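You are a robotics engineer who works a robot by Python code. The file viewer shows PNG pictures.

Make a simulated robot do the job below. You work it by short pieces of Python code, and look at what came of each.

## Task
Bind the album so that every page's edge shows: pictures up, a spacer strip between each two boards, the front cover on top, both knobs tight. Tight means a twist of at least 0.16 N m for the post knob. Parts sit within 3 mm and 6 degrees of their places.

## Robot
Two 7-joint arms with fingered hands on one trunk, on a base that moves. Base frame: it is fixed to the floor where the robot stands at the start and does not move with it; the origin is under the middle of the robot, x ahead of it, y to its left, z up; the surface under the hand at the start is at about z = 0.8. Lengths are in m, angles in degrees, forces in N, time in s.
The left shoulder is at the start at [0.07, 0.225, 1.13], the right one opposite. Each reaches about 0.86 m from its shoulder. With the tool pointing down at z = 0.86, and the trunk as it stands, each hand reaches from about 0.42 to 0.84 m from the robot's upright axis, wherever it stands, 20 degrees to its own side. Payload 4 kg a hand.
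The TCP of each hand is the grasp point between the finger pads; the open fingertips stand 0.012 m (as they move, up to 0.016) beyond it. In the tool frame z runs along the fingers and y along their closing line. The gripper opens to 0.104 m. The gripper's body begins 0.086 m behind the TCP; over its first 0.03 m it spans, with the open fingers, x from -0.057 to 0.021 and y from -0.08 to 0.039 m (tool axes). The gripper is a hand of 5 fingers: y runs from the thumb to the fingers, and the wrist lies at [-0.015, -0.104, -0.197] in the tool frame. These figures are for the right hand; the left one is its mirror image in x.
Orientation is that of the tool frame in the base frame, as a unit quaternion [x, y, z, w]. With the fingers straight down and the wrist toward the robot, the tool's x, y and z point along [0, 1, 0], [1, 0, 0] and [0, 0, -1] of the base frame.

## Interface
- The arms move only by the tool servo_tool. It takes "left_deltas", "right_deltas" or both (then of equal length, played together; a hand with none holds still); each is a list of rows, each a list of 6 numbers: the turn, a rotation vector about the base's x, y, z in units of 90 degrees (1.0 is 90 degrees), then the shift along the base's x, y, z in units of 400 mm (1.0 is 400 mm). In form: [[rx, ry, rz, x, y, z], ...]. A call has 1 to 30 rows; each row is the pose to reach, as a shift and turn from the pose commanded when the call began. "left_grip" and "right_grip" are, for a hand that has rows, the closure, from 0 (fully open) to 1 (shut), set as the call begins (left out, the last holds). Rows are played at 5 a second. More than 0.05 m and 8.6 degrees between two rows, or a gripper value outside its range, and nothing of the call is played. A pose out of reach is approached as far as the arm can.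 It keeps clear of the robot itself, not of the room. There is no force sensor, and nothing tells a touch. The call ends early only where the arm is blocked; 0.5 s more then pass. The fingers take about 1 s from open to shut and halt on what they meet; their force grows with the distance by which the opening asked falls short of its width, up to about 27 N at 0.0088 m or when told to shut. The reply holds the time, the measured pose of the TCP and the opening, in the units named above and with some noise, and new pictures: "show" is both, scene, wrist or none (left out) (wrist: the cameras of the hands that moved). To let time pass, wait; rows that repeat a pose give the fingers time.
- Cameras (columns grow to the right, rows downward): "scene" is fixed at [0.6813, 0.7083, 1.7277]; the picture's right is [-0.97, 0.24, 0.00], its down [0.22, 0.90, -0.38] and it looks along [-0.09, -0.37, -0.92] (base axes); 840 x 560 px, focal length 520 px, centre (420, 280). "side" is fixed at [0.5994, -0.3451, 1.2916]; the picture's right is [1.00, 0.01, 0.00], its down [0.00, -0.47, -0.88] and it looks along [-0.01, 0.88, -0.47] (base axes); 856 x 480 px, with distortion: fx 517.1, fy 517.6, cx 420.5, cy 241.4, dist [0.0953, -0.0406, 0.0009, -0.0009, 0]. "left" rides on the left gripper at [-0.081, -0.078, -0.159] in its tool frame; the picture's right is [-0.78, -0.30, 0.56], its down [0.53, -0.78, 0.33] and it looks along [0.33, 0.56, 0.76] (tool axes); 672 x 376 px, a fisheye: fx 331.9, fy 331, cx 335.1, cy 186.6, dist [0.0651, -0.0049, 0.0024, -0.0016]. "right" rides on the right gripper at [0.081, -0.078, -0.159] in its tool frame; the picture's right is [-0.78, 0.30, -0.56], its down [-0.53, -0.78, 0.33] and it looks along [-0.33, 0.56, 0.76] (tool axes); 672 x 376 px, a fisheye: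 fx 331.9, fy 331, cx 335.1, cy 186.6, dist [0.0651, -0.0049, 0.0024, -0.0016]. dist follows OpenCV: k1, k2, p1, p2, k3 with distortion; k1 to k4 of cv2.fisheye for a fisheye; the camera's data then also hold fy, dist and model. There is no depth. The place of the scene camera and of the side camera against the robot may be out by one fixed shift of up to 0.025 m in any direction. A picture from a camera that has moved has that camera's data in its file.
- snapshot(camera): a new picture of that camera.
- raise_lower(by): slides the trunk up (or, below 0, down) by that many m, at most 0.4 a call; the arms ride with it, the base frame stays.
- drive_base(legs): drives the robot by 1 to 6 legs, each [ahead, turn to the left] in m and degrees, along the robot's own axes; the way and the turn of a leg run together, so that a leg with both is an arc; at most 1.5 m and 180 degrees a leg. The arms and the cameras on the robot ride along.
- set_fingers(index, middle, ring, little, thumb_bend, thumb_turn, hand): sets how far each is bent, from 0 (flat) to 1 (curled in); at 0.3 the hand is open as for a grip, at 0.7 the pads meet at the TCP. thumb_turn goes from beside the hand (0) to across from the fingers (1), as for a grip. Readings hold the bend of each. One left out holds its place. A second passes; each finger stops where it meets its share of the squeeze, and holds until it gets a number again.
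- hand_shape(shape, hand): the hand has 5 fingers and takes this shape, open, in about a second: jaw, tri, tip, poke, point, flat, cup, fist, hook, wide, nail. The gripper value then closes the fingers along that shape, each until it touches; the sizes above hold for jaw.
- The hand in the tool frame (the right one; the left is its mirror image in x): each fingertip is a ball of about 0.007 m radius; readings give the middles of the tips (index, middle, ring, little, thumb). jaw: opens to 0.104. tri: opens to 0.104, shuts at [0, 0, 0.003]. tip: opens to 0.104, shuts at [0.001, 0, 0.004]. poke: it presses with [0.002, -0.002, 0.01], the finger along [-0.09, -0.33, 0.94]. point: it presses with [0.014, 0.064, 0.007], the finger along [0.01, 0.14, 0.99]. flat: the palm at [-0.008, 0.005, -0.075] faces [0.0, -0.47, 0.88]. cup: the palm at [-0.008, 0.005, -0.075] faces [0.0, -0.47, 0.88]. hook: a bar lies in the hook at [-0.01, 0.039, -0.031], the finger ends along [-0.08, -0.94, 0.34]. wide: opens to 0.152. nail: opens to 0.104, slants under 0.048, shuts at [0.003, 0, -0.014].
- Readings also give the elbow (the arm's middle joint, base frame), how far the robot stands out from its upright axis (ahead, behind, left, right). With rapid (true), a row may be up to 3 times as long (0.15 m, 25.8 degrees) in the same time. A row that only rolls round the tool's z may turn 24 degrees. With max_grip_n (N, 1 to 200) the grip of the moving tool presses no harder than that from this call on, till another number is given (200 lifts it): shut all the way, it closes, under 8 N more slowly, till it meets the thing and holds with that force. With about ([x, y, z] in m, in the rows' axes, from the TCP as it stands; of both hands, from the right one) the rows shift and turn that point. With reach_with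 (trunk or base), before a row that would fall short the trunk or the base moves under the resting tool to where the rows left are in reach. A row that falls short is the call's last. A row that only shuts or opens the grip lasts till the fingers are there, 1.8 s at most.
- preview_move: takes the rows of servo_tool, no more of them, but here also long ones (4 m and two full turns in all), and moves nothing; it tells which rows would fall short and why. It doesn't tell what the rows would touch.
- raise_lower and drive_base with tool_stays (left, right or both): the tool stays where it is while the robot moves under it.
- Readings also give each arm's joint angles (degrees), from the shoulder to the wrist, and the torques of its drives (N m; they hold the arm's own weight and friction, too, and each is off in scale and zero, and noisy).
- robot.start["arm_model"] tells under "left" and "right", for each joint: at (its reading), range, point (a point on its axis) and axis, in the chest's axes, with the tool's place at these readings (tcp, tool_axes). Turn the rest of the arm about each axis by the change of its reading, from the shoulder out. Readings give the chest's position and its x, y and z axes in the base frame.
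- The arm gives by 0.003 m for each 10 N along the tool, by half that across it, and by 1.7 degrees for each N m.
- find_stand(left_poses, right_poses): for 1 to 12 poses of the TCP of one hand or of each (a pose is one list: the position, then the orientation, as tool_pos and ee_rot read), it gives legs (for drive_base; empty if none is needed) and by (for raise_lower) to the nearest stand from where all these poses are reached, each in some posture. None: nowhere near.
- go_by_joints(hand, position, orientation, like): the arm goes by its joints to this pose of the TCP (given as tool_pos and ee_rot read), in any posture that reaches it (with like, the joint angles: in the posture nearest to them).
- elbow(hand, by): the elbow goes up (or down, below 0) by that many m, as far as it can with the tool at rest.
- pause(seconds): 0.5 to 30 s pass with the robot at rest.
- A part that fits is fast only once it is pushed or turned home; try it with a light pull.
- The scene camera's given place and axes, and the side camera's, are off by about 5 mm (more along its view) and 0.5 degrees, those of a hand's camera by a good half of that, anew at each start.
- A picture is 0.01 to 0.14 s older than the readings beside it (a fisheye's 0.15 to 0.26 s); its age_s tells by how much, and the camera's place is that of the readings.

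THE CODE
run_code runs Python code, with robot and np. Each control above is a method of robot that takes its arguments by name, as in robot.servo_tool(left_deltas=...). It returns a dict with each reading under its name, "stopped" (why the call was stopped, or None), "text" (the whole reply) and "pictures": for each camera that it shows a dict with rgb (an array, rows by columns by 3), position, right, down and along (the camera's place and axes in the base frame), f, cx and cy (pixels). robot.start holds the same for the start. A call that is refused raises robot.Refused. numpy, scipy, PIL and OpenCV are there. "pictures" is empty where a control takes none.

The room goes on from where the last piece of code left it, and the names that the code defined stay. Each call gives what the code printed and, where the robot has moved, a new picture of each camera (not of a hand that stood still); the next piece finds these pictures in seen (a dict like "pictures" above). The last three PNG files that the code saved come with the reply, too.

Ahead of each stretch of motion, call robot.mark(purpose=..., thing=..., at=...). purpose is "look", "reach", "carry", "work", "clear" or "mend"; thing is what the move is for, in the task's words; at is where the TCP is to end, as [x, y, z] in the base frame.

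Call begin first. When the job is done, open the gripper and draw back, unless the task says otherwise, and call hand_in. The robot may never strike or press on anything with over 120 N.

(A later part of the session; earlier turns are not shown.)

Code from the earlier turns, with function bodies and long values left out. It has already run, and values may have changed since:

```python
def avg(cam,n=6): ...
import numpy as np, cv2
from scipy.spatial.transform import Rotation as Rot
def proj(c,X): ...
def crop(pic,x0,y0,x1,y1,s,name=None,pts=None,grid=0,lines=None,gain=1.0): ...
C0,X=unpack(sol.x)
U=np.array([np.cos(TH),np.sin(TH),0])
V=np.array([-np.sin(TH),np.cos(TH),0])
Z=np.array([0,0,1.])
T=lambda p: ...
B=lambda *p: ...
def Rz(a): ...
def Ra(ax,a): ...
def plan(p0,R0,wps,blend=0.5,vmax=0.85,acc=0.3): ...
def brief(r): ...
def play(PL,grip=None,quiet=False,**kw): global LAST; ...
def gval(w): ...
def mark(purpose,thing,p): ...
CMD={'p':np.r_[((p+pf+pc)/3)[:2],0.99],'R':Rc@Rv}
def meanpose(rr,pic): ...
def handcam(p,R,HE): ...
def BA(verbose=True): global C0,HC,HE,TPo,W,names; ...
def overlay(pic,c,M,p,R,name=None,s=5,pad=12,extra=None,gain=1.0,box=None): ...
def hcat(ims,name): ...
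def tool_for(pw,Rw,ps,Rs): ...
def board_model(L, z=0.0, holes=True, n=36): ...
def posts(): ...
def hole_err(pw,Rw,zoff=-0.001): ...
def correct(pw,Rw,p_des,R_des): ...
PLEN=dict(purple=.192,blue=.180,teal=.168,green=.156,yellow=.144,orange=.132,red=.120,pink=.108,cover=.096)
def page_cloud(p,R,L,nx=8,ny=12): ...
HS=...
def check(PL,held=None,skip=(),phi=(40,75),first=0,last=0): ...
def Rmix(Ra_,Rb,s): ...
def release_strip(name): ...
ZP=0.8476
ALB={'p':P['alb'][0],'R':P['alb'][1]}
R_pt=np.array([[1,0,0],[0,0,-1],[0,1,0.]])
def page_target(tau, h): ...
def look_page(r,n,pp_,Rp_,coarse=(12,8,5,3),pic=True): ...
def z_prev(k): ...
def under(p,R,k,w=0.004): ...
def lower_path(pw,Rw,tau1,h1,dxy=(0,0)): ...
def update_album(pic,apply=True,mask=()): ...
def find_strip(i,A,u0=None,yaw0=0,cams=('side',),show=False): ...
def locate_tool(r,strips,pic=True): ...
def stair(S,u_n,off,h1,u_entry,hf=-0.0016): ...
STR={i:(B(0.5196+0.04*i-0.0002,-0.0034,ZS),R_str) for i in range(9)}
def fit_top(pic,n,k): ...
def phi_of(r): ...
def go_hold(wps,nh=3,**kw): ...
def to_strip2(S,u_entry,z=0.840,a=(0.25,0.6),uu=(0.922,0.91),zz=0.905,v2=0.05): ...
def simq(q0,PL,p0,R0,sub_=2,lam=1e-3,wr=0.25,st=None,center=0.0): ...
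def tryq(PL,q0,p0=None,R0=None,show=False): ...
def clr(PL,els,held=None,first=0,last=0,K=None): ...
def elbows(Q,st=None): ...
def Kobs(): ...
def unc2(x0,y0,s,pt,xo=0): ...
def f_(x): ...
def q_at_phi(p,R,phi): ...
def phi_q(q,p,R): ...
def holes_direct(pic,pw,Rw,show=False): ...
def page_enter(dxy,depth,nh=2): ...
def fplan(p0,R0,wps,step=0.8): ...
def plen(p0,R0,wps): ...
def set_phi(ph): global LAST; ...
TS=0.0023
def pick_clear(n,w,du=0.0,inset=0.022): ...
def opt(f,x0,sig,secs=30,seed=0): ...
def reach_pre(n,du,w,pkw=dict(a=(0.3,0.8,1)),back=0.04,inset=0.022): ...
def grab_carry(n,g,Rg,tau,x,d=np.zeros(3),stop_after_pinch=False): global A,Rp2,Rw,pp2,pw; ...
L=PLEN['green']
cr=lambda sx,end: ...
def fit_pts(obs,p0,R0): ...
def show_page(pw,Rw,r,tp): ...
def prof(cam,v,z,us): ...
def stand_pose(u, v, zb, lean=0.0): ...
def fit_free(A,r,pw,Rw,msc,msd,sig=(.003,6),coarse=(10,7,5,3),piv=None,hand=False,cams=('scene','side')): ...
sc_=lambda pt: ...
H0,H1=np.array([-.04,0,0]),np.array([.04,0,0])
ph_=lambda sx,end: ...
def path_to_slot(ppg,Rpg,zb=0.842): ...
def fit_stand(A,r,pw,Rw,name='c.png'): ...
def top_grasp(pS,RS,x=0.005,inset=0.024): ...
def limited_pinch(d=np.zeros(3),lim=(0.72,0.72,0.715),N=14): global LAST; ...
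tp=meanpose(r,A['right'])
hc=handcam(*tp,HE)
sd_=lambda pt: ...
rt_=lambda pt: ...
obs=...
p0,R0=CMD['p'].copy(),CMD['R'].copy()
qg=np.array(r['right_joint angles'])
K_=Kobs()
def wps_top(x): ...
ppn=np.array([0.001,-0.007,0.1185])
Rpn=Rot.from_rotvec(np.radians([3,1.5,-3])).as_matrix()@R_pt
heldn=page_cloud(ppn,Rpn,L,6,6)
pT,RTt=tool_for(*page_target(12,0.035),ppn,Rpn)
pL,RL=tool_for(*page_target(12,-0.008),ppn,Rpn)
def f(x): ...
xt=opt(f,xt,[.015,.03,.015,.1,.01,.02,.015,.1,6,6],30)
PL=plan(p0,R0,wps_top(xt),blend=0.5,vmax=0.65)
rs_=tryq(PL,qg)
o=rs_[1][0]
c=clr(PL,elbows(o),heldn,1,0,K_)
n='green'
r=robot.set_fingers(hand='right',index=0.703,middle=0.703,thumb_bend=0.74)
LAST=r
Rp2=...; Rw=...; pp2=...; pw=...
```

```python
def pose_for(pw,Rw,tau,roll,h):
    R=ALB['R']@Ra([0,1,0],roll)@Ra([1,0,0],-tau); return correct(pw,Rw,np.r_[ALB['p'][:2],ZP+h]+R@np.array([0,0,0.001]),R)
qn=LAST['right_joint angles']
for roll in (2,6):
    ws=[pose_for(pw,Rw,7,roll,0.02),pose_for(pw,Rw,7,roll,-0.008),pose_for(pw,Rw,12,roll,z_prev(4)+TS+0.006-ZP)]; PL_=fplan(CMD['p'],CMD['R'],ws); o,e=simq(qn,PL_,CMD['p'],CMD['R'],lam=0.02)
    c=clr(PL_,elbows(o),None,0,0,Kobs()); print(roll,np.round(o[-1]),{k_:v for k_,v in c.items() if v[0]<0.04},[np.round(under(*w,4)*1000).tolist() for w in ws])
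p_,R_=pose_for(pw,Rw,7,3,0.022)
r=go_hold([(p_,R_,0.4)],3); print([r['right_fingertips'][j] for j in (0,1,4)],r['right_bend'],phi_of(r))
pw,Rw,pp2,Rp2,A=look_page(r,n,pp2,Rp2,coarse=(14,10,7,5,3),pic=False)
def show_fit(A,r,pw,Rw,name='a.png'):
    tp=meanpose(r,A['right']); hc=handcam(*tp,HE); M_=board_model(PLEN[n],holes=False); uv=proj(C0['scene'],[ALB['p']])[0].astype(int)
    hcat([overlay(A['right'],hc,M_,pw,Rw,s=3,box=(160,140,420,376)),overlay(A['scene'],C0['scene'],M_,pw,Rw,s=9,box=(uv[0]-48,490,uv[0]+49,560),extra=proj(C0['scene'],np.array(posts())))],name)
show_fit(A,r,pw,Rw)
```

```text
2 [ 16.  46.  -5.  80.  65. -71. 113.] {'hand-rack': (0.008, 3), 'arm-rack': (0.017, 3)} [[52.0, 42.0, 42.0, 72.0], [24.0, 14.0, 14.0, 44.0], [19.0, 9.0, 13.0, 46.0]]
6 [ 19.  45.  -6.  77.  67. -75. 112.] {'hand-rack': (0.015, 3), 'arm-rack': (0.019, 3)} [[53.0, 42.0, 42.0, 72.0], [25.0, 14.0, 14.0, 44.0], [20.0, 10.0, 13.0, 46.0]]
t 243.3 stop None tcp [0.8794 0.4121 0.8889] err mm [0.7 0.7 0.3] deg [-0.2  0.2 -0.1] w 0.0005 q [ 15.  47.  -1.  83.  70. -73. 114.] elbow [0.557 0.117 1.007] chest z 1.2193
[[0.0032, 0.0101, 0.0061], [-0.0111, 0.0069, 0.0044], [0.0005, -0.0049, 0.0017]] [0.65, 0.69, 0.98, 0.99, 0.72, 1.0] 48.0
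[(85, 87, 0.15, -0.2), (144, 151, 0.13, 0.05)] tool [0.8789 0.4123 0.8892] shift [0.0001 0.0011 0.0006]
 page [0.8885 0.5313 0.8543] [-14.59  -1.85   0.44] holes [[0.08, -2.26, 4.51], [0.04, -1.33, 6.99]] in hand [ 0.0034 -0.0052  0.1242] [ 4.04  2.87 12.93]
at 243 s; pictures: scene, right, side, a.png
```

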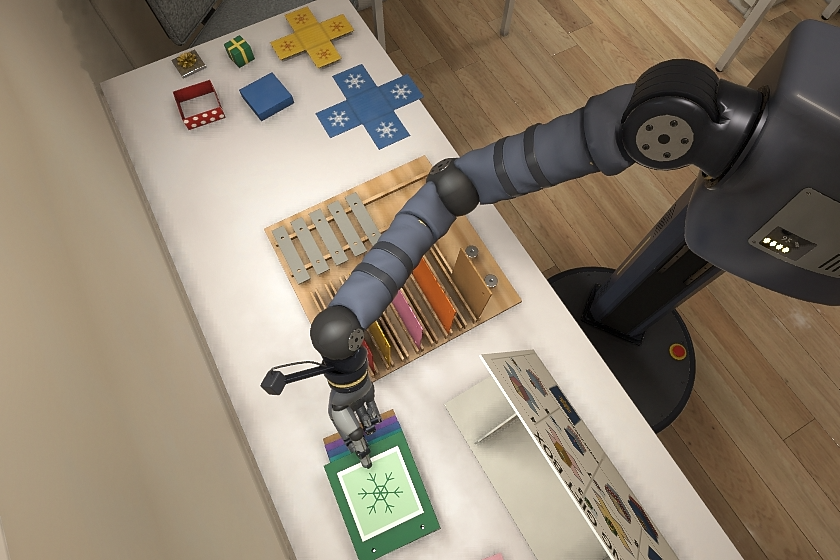

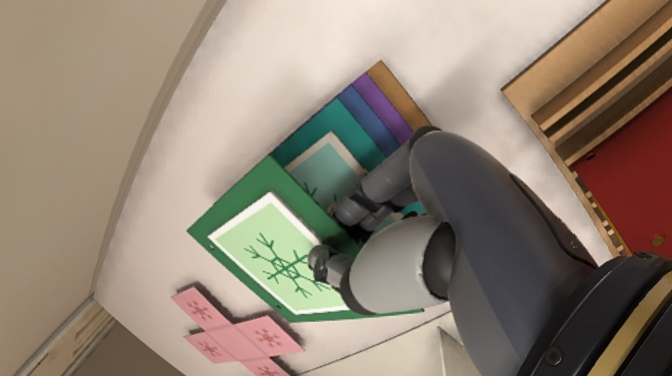

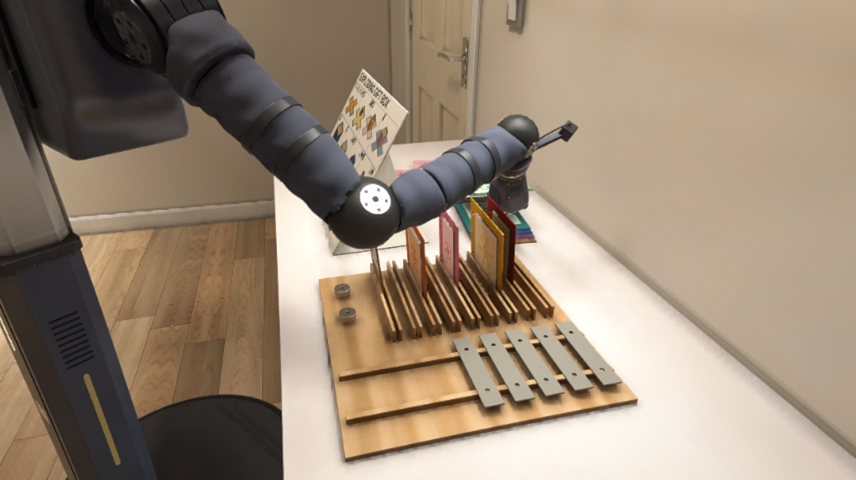

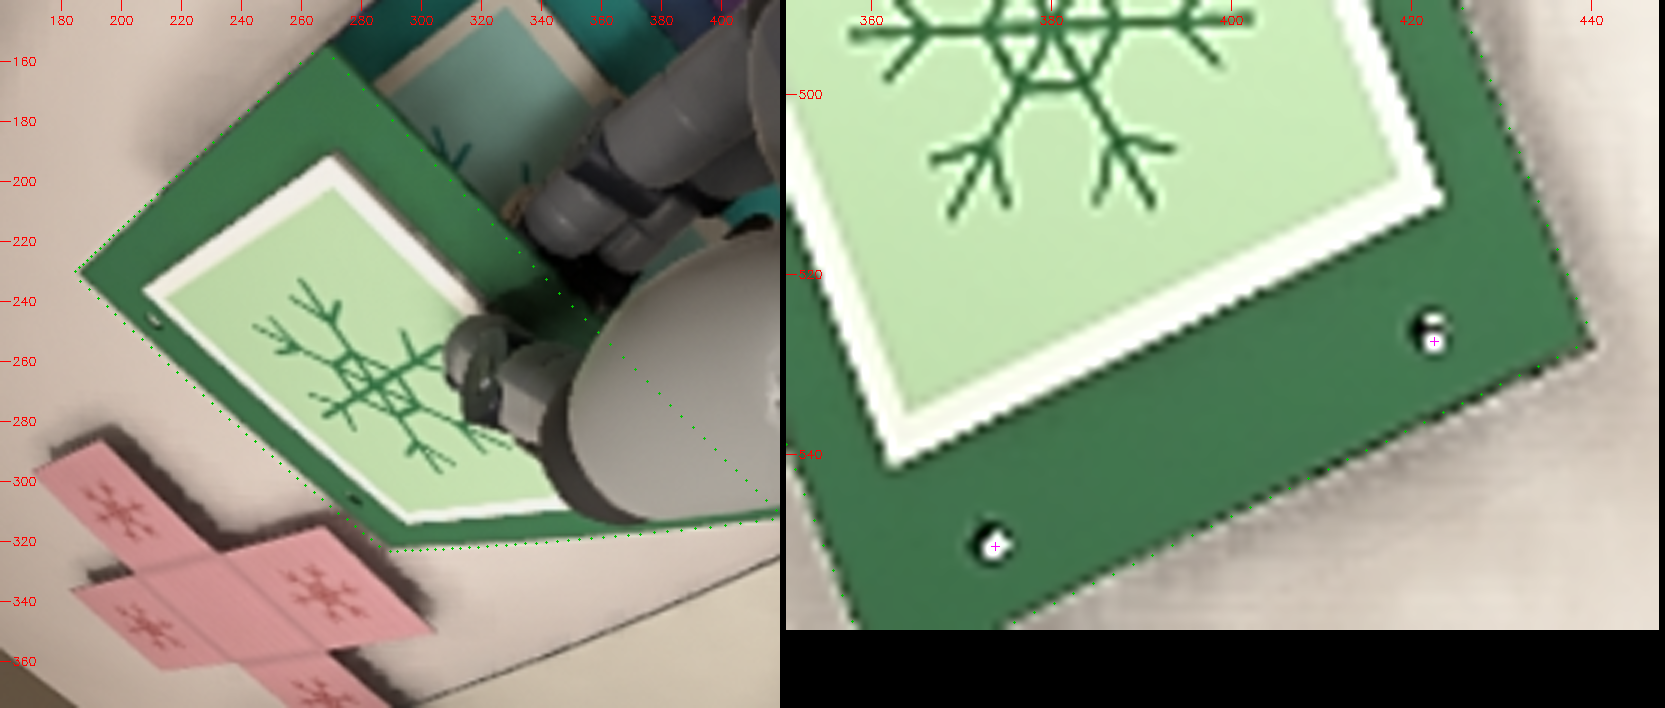

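```python
e=holes_direct(A['scene'],pw,Rw); print(e)
e=(e+hole_err(pw,Rw)[:,:2])/2; yaw=np.degrees(np.arctan2(e[1,1]-e[0,1],80)); c0=pw; dxy=-e.mean(0)+np.array([0,0.5]); print(e,yaw,dxy)
p1,R1=correct(pw,Rw,pw+ALB['R']@np.array([dxy[0],dxy[1],0])/1000,Rz(-yaw)@Rw); p2=p1-0.0125*Z
PL=[(p1,R1)]*2+plan(p1,R1,[(p2,R1,0.07)]); o,e_=simq(LAST['right_joint angles'],PL,CMD['p'],CMD['R'],lam=0.02); c=clr(PL,elbows(o),None,0,0,Kobs()); print(len(PL),{k_:v for k_,v in c.items() if v[0]<0.04},np.round(under(p2,R1,4)*1000))
assert min(v[0] for v in c.values())>0.012
r=play(PL+[PL[-1]]); print([r['right_fingertips'][j] for j in (0,1,4)],r['right_bend'])
pw,Rw,pp2,Rp2,A=look_page(r,n,pp2,Rp2,coarse=(12,8,5,3),pic=False); show_fit(A,r,pw,Rw)
```

```text
[[ 0.01 -1.71]
 [-0.23 -0.93]]
[[ 0.045 -1.985]
 [-0.095 -1.13 ]] 0.6123253304475711 [0.025  2.0575]
7 {'hand-rack': (0.018, 6), 'arm-rack': (0.026, 6)} [42. 31. 32. 61.]
t 245.0 stop None tcp [0.8766 0.4147 0.8782] err mm [-1.   1.2  2.1] deg [ 0.2 -0.1  0.1] w 0.0004 q [ 14.  46.  -0.  82.  69. -71. 113.] elbow [0.554 0.117 1.002] chest z 1.2193
[[0.0032, 0.0101, 0.0061], [-0.0111, 0.0069, 0.0044], [0.0005, -0.0049, 0.0017]] [0.65, 0.69, 0.98, 0.99, 0.72, 1.0]
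[(87, 89, 0.18, -0.25), (139, 150, 0.1, -0.04)] tool [0.8769 0.4146 0.8772] shift [ 0.0002  0.0009 -0.0004]
 page [0.8881 0.5341 0.8476] [-12.17  -2.15   0.02] holes [[-0.57, 0.85, -2.42], [-0.63, 1.19, 0.56]] in hand [ 0.0047 -0.0092  0.1232] [ 5.99  2.99 12.83]
at 246 s; pictures: scene, right, side, a.png
```

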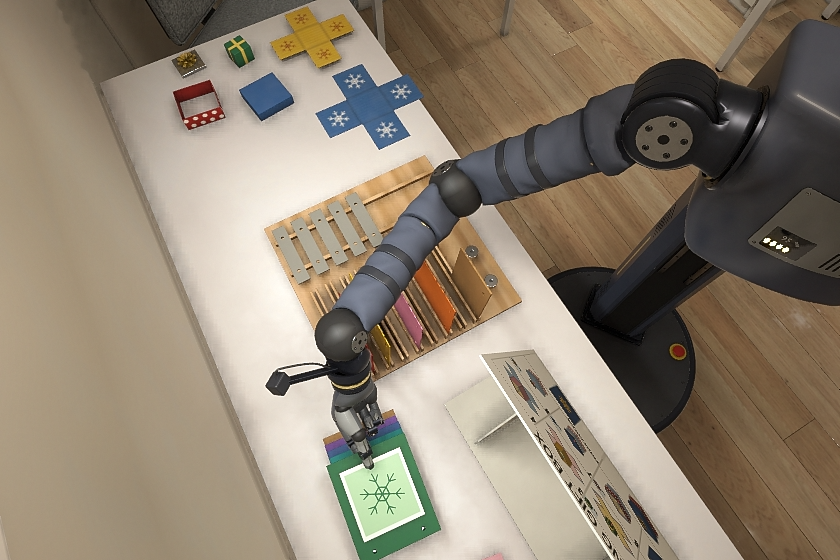

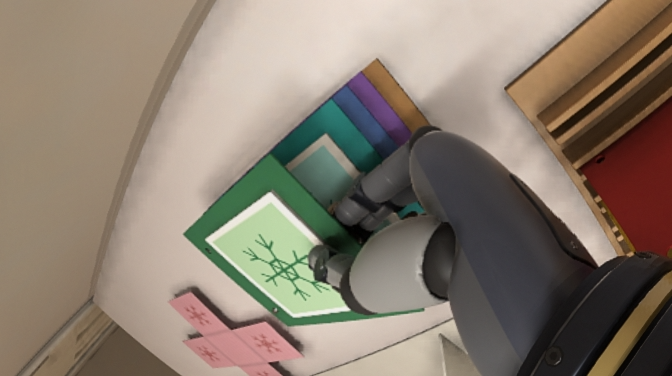

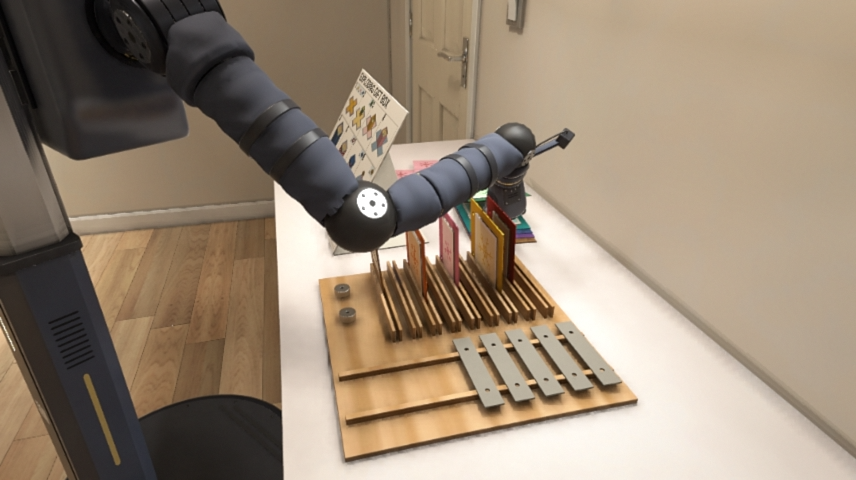

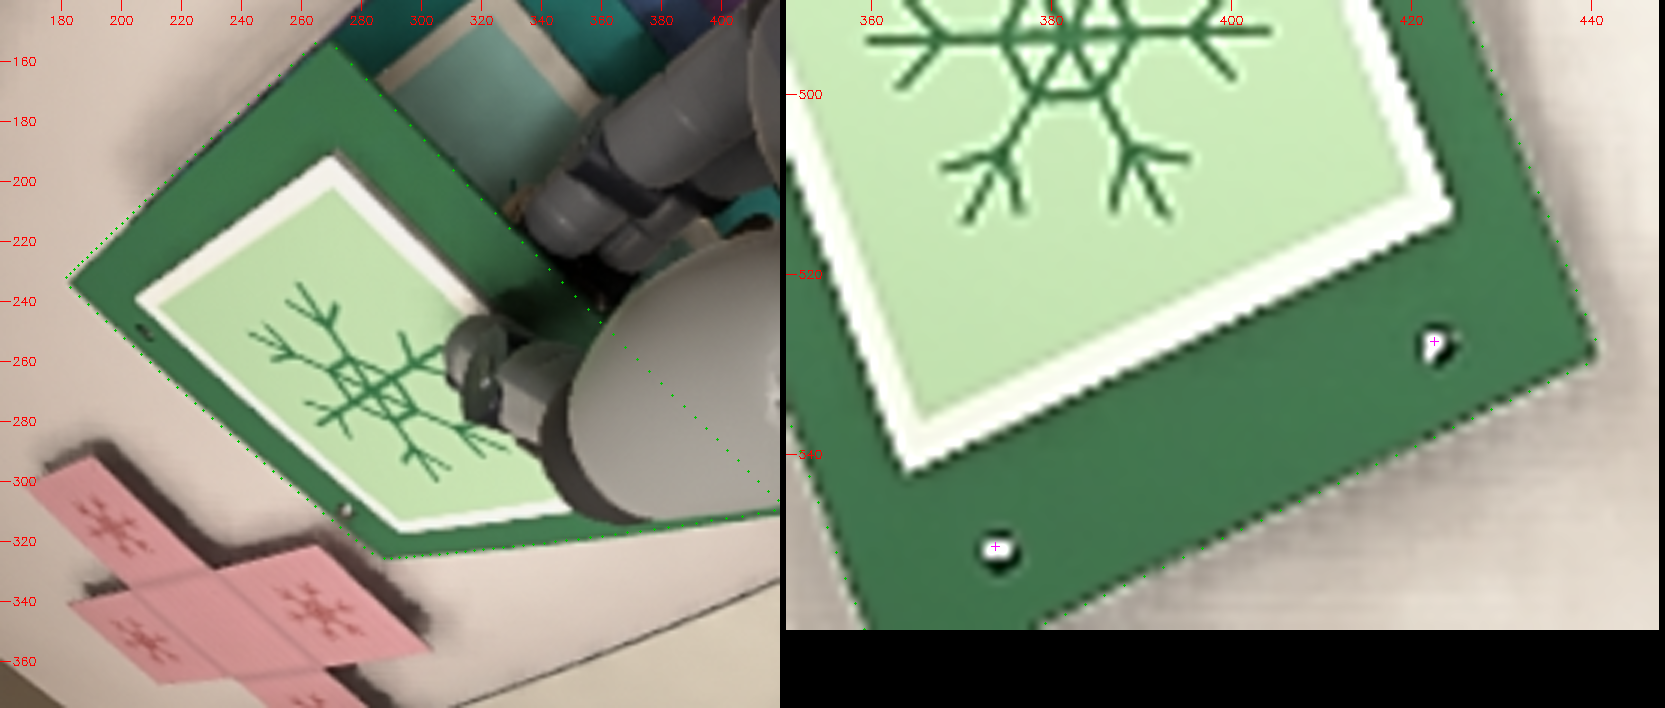

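```python
print(holes_direct(A['scene'],pw,Rw))
r=page_enter((0.3,-1.3),0.007,nh=2); print([r['right_fingertips'][j] for j in (0,1,4)],r['right_bend'])
pw,Rw,pp2,Rp2,A=look_page(r,n,pp2,Rp2,coarse=(12,8,5,3),pic=False); show_fit(A,r,pw,Rw)
```

```text
[[-0.25  0.77]
 [-0.51  0.86]]
t 247.5 stop None tcp [0.8786 0.4118 0.8682] err mm [ 0.8 -0.4 -0.9] deg [ 0.2 -0.   0. ] w 0.0005 q [ 14.  45.  -1.  81.  69. -70. 112.] elbow [0.548 0.118 1.   ] chest z 1.2193
[[0.0032, 0.0101, 0.0061], [-0.0111, 0.0069, 0.0044], [0.0005, -0.0049, 0.0017]] [0.65, 0.69, 0.98, 0.99, 0.72, 1.0]
[(88, 89, 0.11, -0.1), (140, 147, 0.11, 0.1)] tool [0.878  0.4124 0.8676] shift [ 0.0002  0.0007 -0.0005]
 page [0.8886 0.5328 0.8363] [-12.54  -1.31   0.06] holes [[-0.05, -0.39, -13.17], [-0.07, -0.11, -11.36]] in hand [ 0.0039 -0.0081  0.1245] [ 5.73  2.88 13.53]
at 248 s; pictures: scene, right, side, a.png
```

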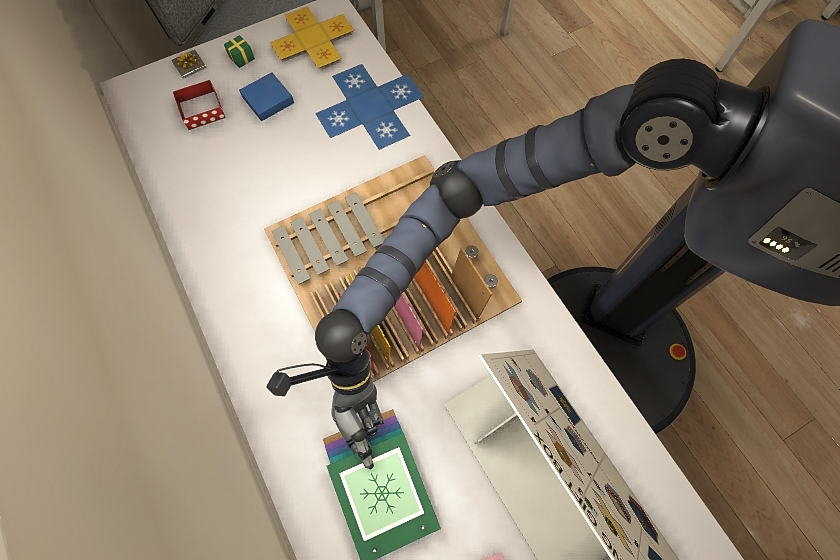

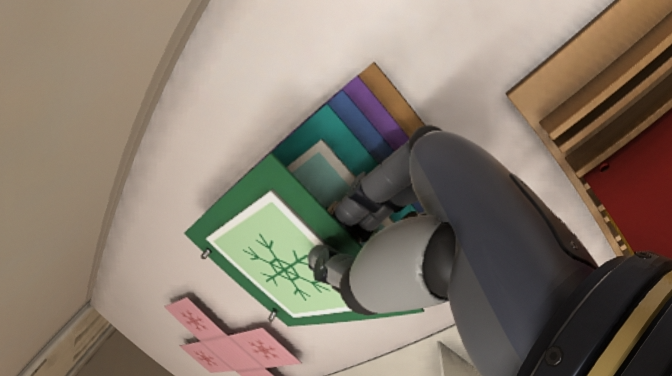

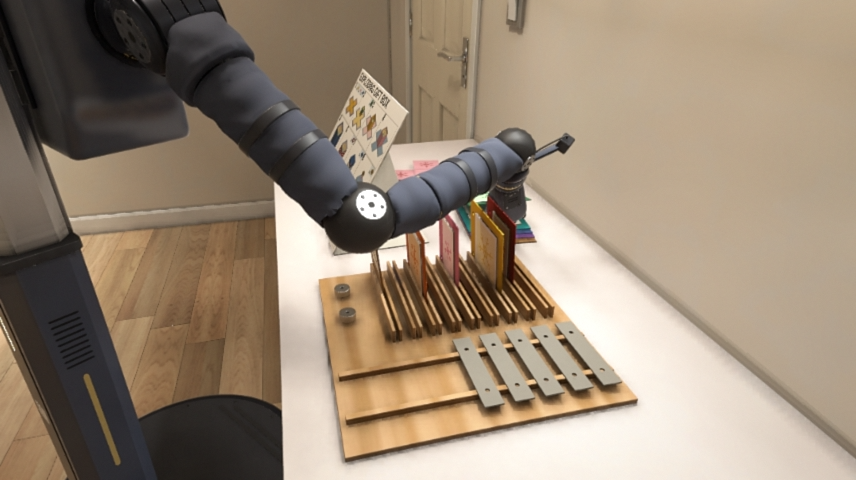

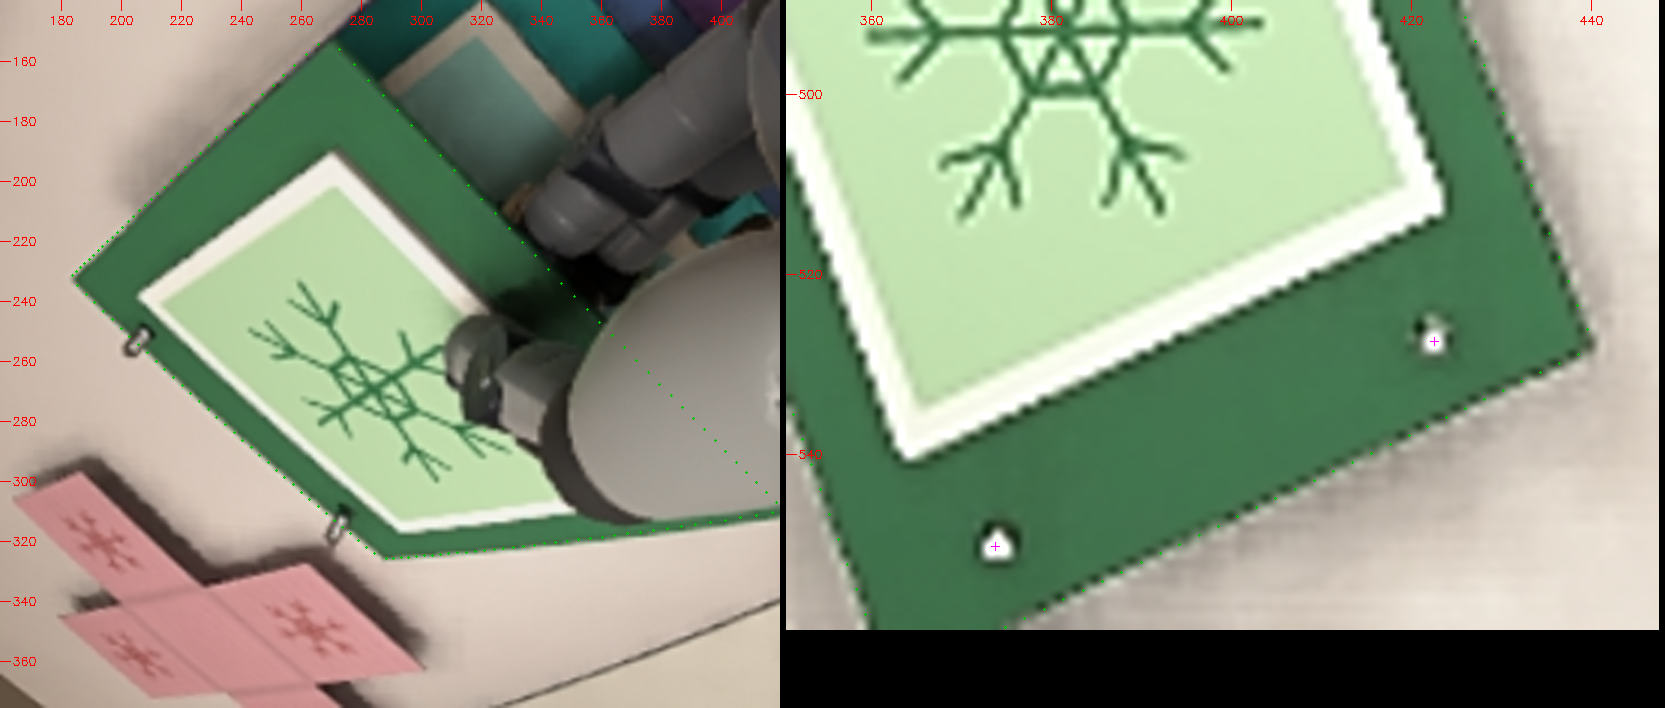

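```python
def retreat2(k,L,p0,R0,w=0.014,c=0.006,unroll=0.0,th1=38):
    ax=ALB['R'][:,0]; vy=ALB['R'][:,1]; tipl=np.array([0,.0065+(w-.004)/2,.0033]); t0=p0+R0@tipl
    th0=np.degrees(np.arcsin(-R0[2,2])); back=((t0-ALB['p'])@vy)-(0.013-L-0.012); out=[]
    for s in np.linspace(0,1,7)[1:]:
        R=Ra(ax,-(th1-th0)*min(1,1.25*s))@R0@Ra([0,0,1],unroll*min(1,1.5*s)); t=t0-vy*back*s**1.3; p=t-R@tipl; p=p+Z*(c-under(p,R,k,w).min())
        out.append((p,R,0.55))
    out.append((out[-1][0]-0.008*vy+0.05*Z,Ra(ax,-8)@out[-1][1],0.6)); return out
wp=lower_path(pw,Rw,15,z_prev(4)+TS+0.007-ZP,dxy=(0,0.0002)); K_=Kobs()
PL1=plan(CMD['p'],CMD['R'],wp,blend=0.05); print(np.round(under(*PL1[-1],4)*1000,1))
print('roll now',np.degrees(np.arcsin(CMD['R'][2,0])))
wr=retreat2(4,L,*PL1[-1],unroll=13); PL2=plan(*PL1[-1],wr,blend=0.08); print('roll end',np.degrees(np.arcsin(wr[-1][1][2,0])))
o,e=simq(LAST['right_joint angles'],PL1+PL2,CMD['p'],CMD['R'],lam=0.02); els=elbows(o)
for (p,R),el in zip(PL1+PL2,els):
    c=clr([(p,R)],[el],None,0,0,K_); S_=T(p+HS[8:10,:3]@R.T); print(np.round(T(p),3),c['hand-rack'][0],c['arm-rack'][0],np.round(under(p,R,4,0.014)*1000),'ring/little z',np.round(S_[:,2]-0.011,3))
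```

```text
[29.9 19.4 21.5 52.6]
roll now 13.56256697393022
roll end -0.05961482546933395
[0.878 0.413 0.867] 0.014 0.023 [28. 17. 20. 53.] ring/little z [0.845 0.847]
[0.878 0.414 0.864] 0.016 0.023 [25. 15. 18. 53.] ring/little z [0.843 0.846]
[0.878 0.413 0.862] 0.016 0.024 [23. 13. 16. 51.] ring/little z [0.842 0.845]
[0.878 0.411 0.855] 0.019 0.026 [17.  7. 11. 48.] ring/little z [0.838 0.842]
[0.878 0.408 0.853] 0.026 0.03 [15.  6. 12. 51.] ring/little z [0.839 0.844]
[0.879 0.403 0.85 ] 0.032 0.033 [13.  7. 16. 53.] ring/little z [0.84  0.846]
[0.879 0.398 0.848] 0.034 0.037 [11.  6. 17. 55.] ring/little z [0.842 0.848]
[0.878 0.387 0.842] 0.03 0.04 [ 9.  6. 19. 56.] ring/little z [0.84  0.847]
[0.877 0.379 0.866] 0.03 0.053 [33. 36. 49. 85.] ring/little z [0.867 0.874]
[0.876 0.376 0.886] 0.03 0.062 [ 57.  56.  71. 108.] ring/little z [0.889 0.896]
[0.876 0.375 0.892] 0.031 0.065 [ 64.  63.  79. 116.] ring/little z [0.896 0.903]
at 248 s; pictures: none, as the robot has not moved
```

```python
r=play(PL1)
mark('clear','green page',wr[-1][0])
r=play([(CMD['p'],CMD['R'])]*2+PL2,grip=gval(0.015),max_grip_n=200); print(r['right_shape'],r['right_fingertips'],phi_of(r))
S_=avg('scene',8); Asd={'side':avg('side',6)}
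hcat([crop(S_,300,390,460,560,4),crop(Asd['side'],440,160,600,260,5)],'a.png')
```

```text
t 248.4 stop None tcp [0.8763 0.4148 0.8658] err mm [-1.7  0.9  1.8] deg [-0.1 -0.1  0.2] w 0.0005 q [ 15.  46.  -3.  82.  66. -72. 114.] elbow [0.558 0.123 0.999] chest z 1.2193
t 252.1 stop None tcp [0.8756 0.3749 0.893 ] err mm [-0.6  0.2  1. ] deg [ 0.1  0.  -0.1] w 0.0157 q [ 32.  49. -15.  79.  57. -99. 132.] elbow [0.605 0.145 1.043] chest z 1.2193
tri [[0.0084, 0.0145, 0.0033], [-0.0092, 0.0146, 0.0039], [-0.0253, -0.0068, -0.0559], [-0.036, -0.0085, -0.0625], [0.0003, -0.0151, 0.0031]] 50.0
at 252 s; pictures: scene, right, side, a.png
```

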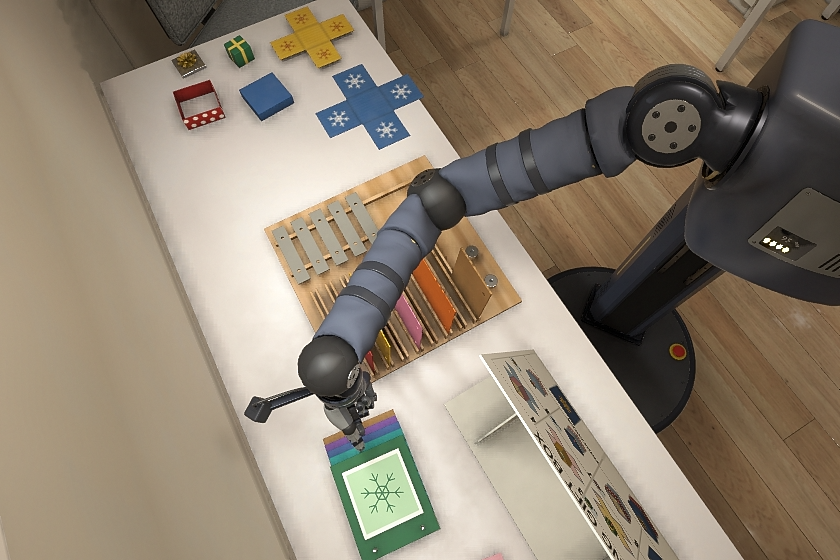

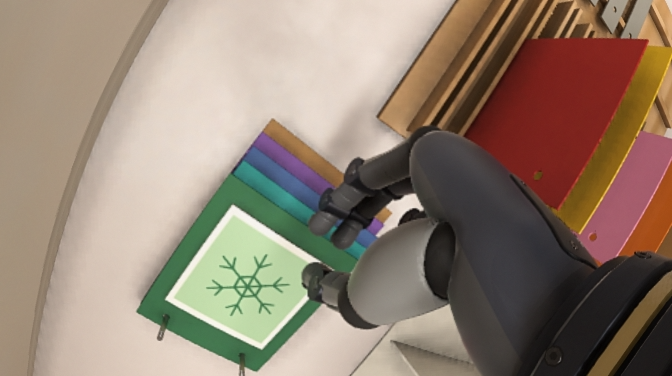

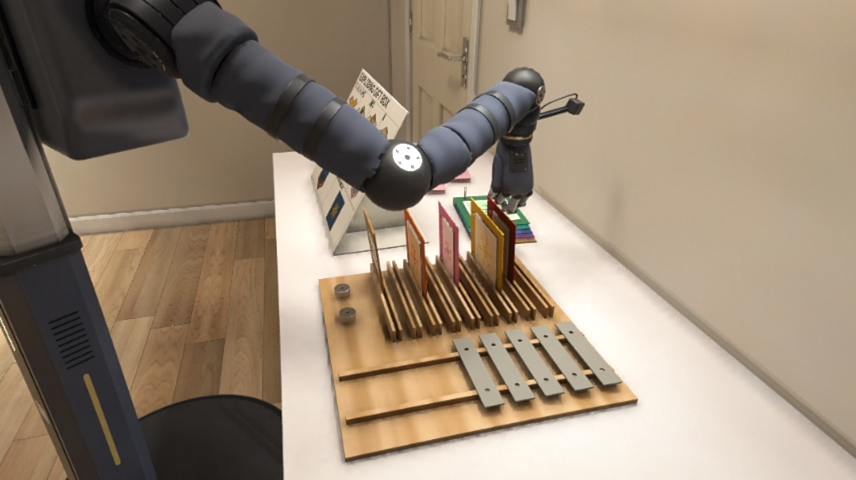

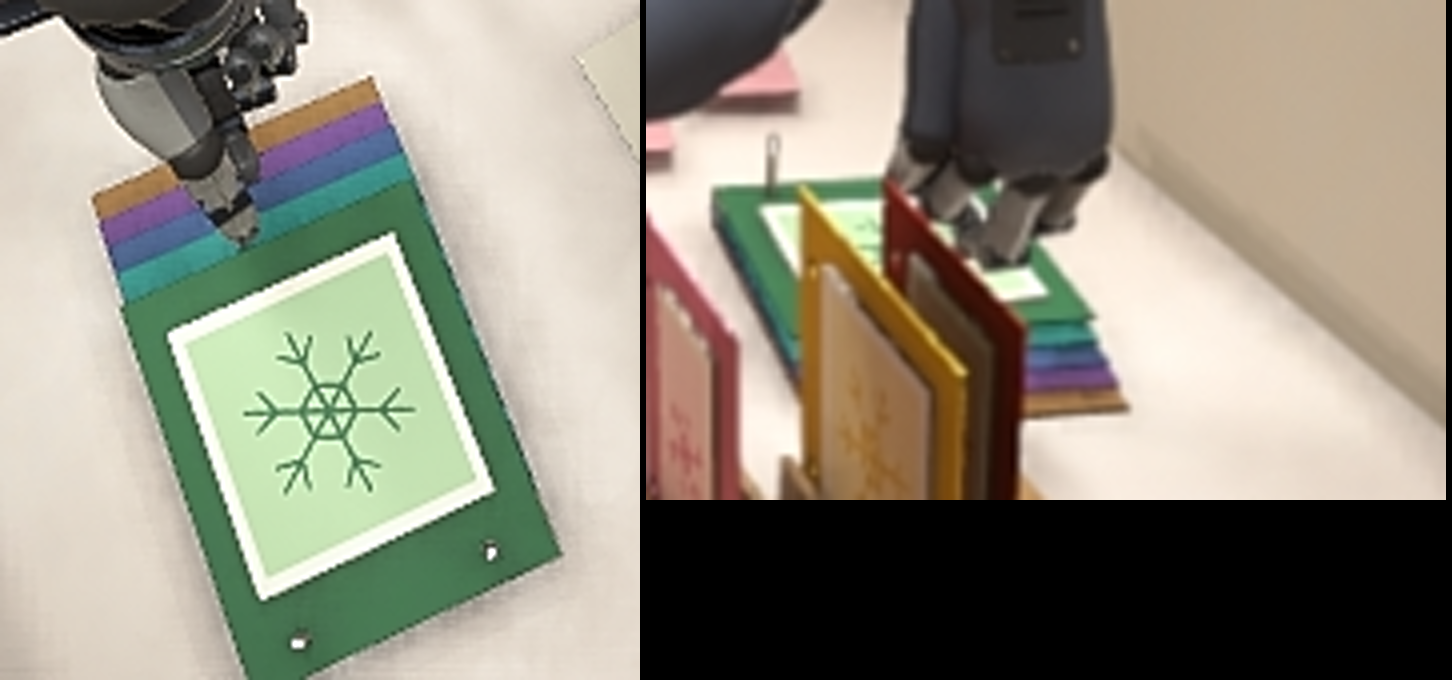

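```python
import inspect
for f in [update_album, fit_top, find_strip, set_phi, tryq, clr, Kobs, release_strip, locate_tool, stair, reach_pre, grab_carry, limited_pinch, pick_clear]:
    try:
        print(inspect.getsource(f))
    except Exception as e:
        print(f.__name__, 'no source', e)
S_={'scene':avg('scene',8),'side':avg('side',6)}
from PIL import Image
Image.fromarray(np.clip(S_['scene']['rgbf'],0,255).astype(np.uint8)).resize((1260,840)).save('s1.png')
Image.fromarray(np.clip(S_['side']['rgbf'],0,255).astype(np.uint8)).resize((1284,720)).save('s2.png')
```

```text
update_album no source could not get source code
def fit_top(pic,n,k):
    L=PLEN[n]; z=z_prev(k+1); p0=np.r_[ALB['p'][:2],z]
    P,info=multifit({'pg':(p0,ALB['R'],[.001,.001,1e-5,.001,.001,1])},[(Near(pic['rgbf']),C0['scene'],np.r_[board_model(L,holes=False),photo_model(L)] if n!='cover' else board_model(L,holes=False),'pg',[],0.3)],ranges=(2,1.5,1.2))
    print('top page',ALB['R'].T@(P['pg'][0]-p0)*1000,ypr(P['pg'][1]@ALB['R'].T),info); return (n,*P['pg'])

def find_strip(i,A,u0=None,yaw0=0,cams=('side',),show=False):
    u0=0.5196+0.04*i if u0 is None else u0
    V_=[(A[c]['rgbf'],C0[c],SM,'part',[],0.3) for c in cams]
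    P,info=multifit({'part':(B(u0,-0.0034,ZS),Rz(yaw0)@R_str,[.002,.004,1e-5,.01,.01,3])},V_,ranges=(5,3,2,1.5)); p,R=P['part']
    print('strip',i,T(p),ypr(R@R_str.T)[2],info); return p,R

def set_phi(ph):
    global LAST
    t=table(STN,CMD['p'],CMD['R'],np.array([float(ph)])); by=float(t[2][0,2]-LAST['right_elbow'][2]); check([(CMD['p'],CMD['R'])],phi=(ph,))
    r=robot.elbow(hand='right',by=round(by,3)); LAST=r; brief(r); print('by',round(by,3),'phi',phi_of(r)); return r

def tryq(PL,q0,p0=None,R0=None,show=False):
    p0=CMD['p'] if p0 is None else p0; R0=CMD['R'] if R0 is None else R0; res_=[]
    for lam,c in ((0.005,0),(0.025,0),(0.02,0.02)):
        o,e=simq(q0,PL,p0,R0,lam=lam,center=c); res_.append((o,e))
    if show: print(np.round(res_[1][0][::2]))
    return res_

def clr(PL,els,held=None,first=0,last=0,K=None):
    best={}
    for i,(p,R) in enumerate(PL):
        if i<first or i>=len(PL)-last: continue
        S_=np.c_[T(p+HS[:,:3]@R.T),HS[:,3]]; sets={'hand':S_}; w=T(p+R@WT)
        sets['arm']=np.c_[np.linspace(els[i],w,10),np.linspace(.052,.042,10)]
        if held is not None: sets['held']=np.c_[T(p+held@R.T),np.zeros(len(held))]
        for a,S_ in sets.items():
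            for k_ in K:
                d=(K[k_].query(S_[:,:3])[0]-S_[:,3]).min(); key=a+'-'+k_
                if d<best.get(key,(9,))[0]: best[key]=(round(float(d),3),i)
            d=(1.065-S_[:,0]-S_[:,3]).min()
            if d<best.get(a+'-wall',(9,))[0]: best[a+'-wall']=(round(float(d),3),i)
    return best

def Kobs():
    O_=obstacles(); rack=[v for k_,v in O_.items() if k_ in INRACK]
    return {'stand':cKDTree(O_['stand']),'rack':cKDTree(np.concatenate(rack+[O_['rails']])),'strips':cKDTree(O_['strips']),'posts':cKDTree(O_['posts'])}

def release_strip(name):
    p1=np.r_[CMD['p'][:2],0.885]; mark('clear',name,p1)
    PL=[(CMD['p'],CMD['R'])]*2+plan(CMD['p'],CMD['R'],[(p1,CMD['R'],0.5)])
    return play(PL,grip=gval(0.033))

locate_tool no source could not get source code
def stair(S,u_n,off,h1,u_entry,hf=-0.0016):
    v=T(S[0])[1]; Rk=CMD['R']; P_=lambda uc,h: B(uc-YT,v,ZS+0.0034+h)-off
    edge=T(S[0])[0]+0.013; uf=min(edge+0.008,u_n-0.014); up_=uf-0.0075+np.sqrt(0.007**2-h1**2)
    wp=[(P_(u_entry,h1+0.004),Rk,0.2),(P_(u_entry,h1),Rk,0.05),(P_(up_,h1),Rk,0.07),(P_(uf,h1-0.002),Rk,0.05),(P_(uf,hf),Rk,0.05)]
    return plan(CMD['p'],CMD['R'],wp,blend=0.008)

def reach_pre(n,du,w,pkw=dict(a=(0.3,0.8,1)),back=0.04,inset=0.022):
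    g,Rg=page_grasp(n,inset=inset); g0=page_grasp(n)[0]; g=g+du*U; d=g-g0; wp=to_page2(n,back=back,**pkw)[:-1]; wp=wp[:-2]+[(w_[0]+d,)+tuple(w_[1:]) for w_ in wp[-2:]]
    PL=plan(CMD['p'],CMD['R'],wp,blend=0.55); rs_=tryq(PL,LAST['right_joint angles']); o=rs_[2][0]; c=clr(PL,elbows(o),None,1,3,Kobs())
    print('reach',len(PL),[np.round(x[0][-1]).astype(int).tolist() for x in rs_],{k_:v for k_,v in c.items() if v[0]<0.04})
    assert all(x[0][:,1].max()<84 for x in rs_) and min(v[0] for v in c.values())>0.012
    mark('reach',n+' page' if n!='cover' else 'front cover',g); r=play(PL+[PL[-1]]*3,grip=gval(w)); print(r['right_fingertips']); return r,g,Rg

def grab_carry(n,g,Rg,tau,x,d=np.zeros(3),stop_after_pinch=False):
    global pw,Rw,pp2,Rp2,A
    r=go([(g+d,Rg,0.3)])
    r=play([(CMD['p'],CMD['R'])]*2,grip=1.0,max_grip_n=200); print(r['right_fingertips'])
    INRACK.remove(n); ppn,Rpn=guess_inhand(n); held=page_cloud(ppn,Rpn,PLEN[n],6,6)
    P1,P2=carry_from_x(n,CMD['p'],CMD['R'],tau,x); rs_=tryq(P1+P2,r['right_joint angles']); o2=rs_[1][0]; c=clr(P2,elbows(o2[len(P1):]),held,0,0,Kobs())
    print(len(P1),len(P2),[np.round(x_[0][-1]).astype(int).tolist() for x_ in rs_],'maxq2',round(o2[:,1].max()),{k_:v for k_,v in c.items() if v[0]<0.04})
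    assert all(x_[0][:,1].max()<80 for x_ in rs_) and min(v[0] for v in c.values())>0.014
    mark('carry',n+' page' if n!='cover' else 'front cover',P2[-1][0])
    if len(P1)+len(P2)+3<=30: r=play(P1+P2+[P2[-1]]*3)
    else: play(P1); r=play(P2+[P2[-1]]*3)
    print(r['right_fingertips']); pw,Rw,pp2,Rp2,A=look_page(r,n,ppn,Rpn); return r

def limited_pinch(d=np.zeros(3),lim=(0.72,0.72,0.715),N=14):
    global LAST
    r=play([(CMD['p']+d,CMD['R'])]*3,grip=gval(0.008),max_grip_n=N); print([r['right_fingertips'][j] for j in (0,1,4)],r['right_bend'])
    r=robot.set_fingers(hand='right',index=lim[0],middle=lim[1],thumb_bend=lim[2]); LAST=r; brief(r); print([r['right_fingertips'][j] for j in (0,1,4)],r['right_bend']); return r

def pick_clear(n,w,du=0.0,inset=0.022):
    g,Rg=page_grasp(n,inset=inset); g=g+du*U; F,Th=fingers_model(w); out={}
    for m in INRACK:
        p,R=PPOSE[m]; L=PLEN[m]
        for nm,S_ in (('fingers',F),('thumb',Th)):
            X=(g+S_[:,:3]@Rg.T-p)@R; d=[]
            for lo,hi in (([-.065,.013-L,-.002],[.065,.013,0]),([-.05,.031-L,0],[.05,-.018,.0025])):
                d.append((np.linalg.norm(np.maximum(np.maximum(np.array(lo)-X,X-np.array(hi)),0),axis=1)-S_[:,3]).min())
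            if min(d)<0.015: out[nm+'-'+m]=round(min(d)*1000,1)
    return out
at 252 s; pictures: s1.png, s2.png
```

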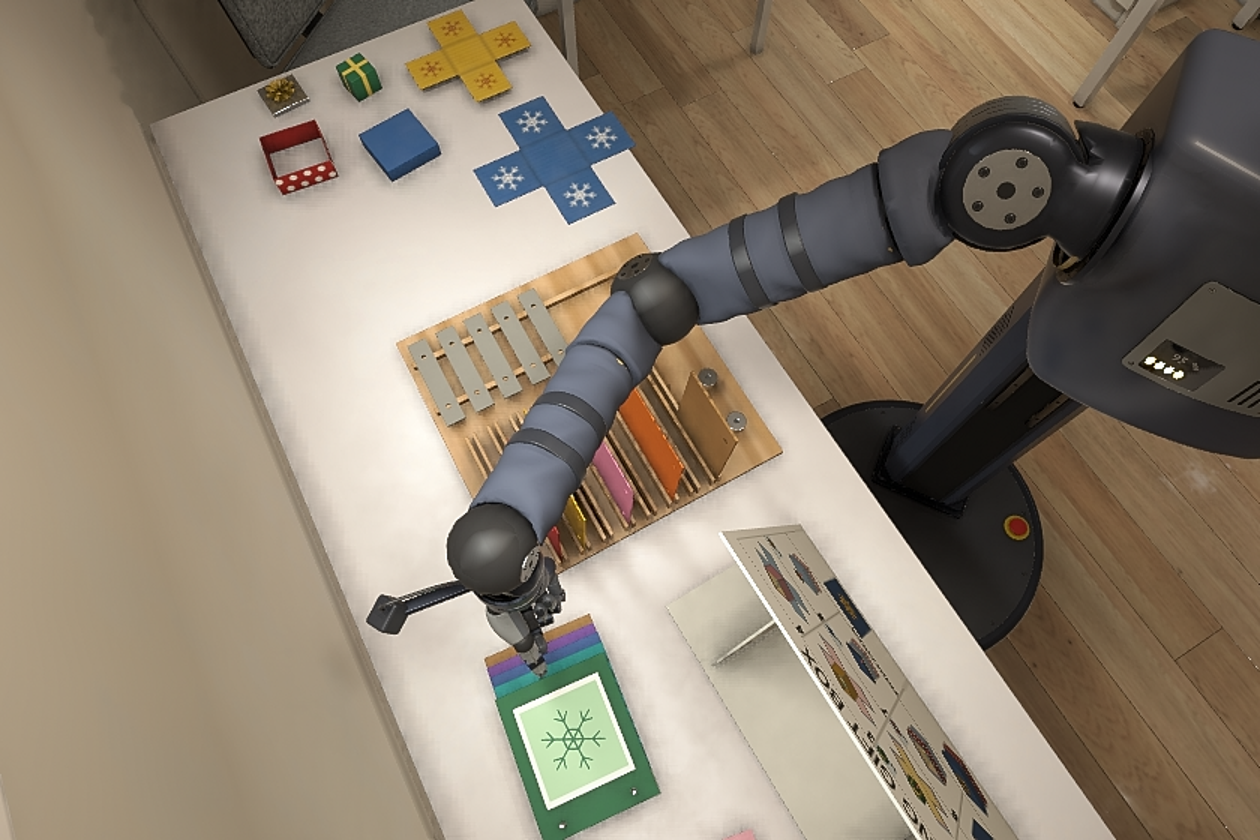

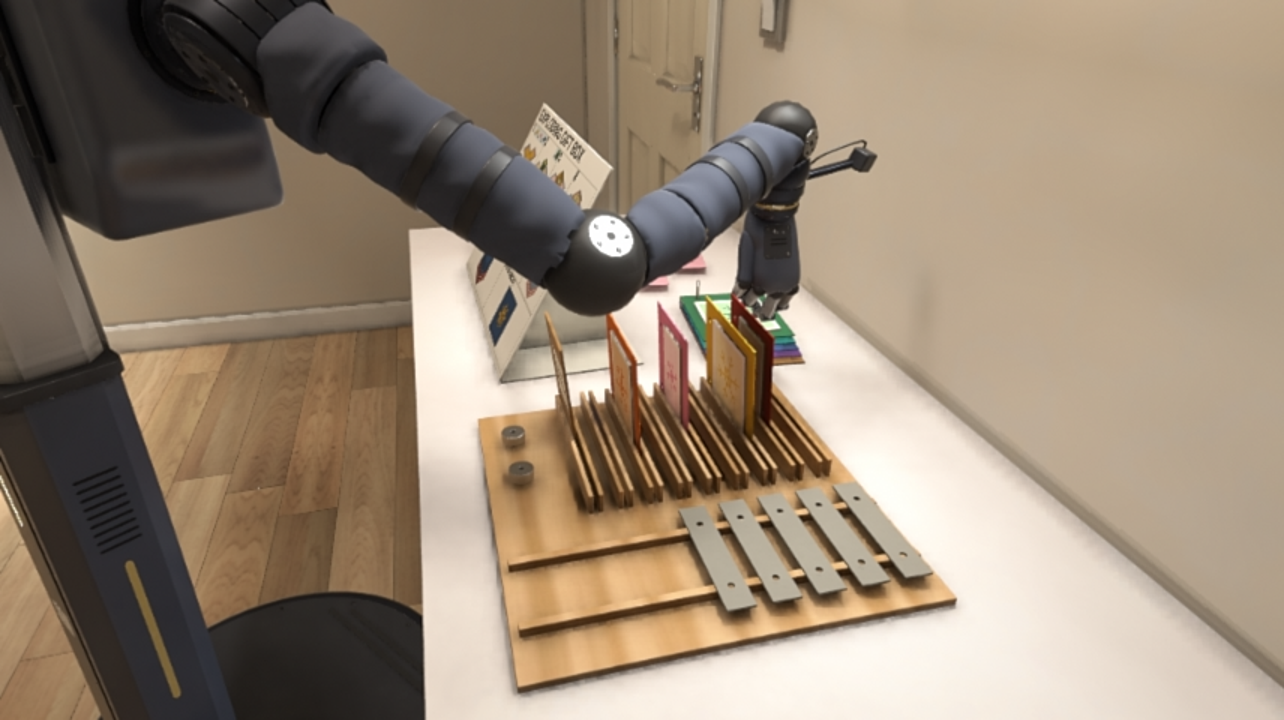

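```python
for i in range(4,9):
    STR[i]=find_strip(i,{'side':S_['side']})
print(np.round(LAST['right_joint angles']), phi_of(LAST), T(CMD['p']))
S=STR[4]; u_entry=T(S[0])[0]+0.0195
wp=to_strip2(S,u_entry-0.001,z=0.832,uu=(0.915,0.90)); wp[-1]=(wp[-1][0],wp[-1][1],0.25); PL=plan(CMD['p'],CMD['R'],wp,blend=0.6)
print(len(PL))
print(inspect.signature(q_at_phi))
for ph in (None,45,40,35,30):
    try:
        q0=LAST['right_joint angles'] if ph is None else q_at_phi(CMD['p'],CMD['R'],ph)
    except Exception as e:
        print(e); continue
    rs_=tryq(PL,q0); o=rs_[1][0]; c=clr(PL,elbows(o),None,0,5,Kobs())
    print(ph,np.round(q0),[np.round(x[0][-1]).astype(int).tolist() for x in rs_],'maxq2',[round(x[0][:,1].max()) for x in rs_],'minq6',round(o[:,5].min()),{k_:v for k_,v in c.items() if v[0]<0.04})
```

```text
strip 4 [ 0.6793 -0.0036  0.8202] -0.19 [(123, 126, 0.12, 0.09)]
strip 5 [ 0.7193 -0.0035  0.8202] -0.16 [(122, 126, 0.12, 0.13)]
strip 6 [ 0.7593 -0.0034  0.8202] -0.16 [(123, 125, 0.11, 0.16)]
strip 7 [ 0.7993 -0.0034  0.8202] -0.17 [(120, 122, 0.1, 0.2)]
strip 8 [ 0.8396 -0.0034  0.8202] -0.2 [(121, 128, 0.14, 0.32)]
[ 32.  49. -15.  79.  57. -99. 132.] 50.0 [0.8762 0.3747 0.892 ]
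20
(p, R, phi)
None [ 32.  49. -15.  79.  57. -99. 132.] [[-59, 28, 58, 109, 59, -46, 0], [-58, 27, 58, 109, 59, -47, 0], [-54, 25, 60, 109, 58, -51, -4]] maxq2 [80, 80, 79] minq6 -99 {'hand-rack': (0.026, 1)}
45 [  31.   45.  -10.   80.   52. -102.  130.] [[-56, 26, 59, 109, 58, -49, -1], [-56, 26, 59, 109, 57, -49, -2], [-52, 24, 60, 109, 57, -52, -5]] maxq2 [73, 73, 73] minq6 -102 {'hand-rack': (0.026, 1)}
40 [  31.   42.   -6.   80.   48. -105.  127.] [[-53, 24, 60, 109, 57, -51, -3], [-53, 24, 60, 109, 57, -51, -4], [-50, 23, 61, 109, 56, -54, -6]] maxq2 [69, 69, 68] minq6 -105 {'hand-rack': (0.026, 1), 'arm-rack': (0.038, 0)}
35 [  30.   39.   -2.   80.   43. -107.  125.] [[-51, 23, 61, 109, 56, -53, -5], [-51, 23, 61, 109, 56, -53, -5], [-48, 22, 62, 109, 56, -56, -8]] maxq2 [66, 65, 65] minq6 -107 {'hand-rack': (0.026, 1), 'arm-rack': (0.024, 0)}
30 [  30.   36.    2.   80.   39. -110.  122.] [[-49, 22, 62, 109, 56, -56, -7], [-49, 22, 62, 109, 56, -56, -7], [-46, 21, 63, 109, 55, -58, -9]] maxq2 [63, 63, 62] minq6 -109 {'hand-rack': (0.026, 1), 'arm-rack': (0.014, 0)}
at 252 s; pictures: none, as the robot has not moved
```

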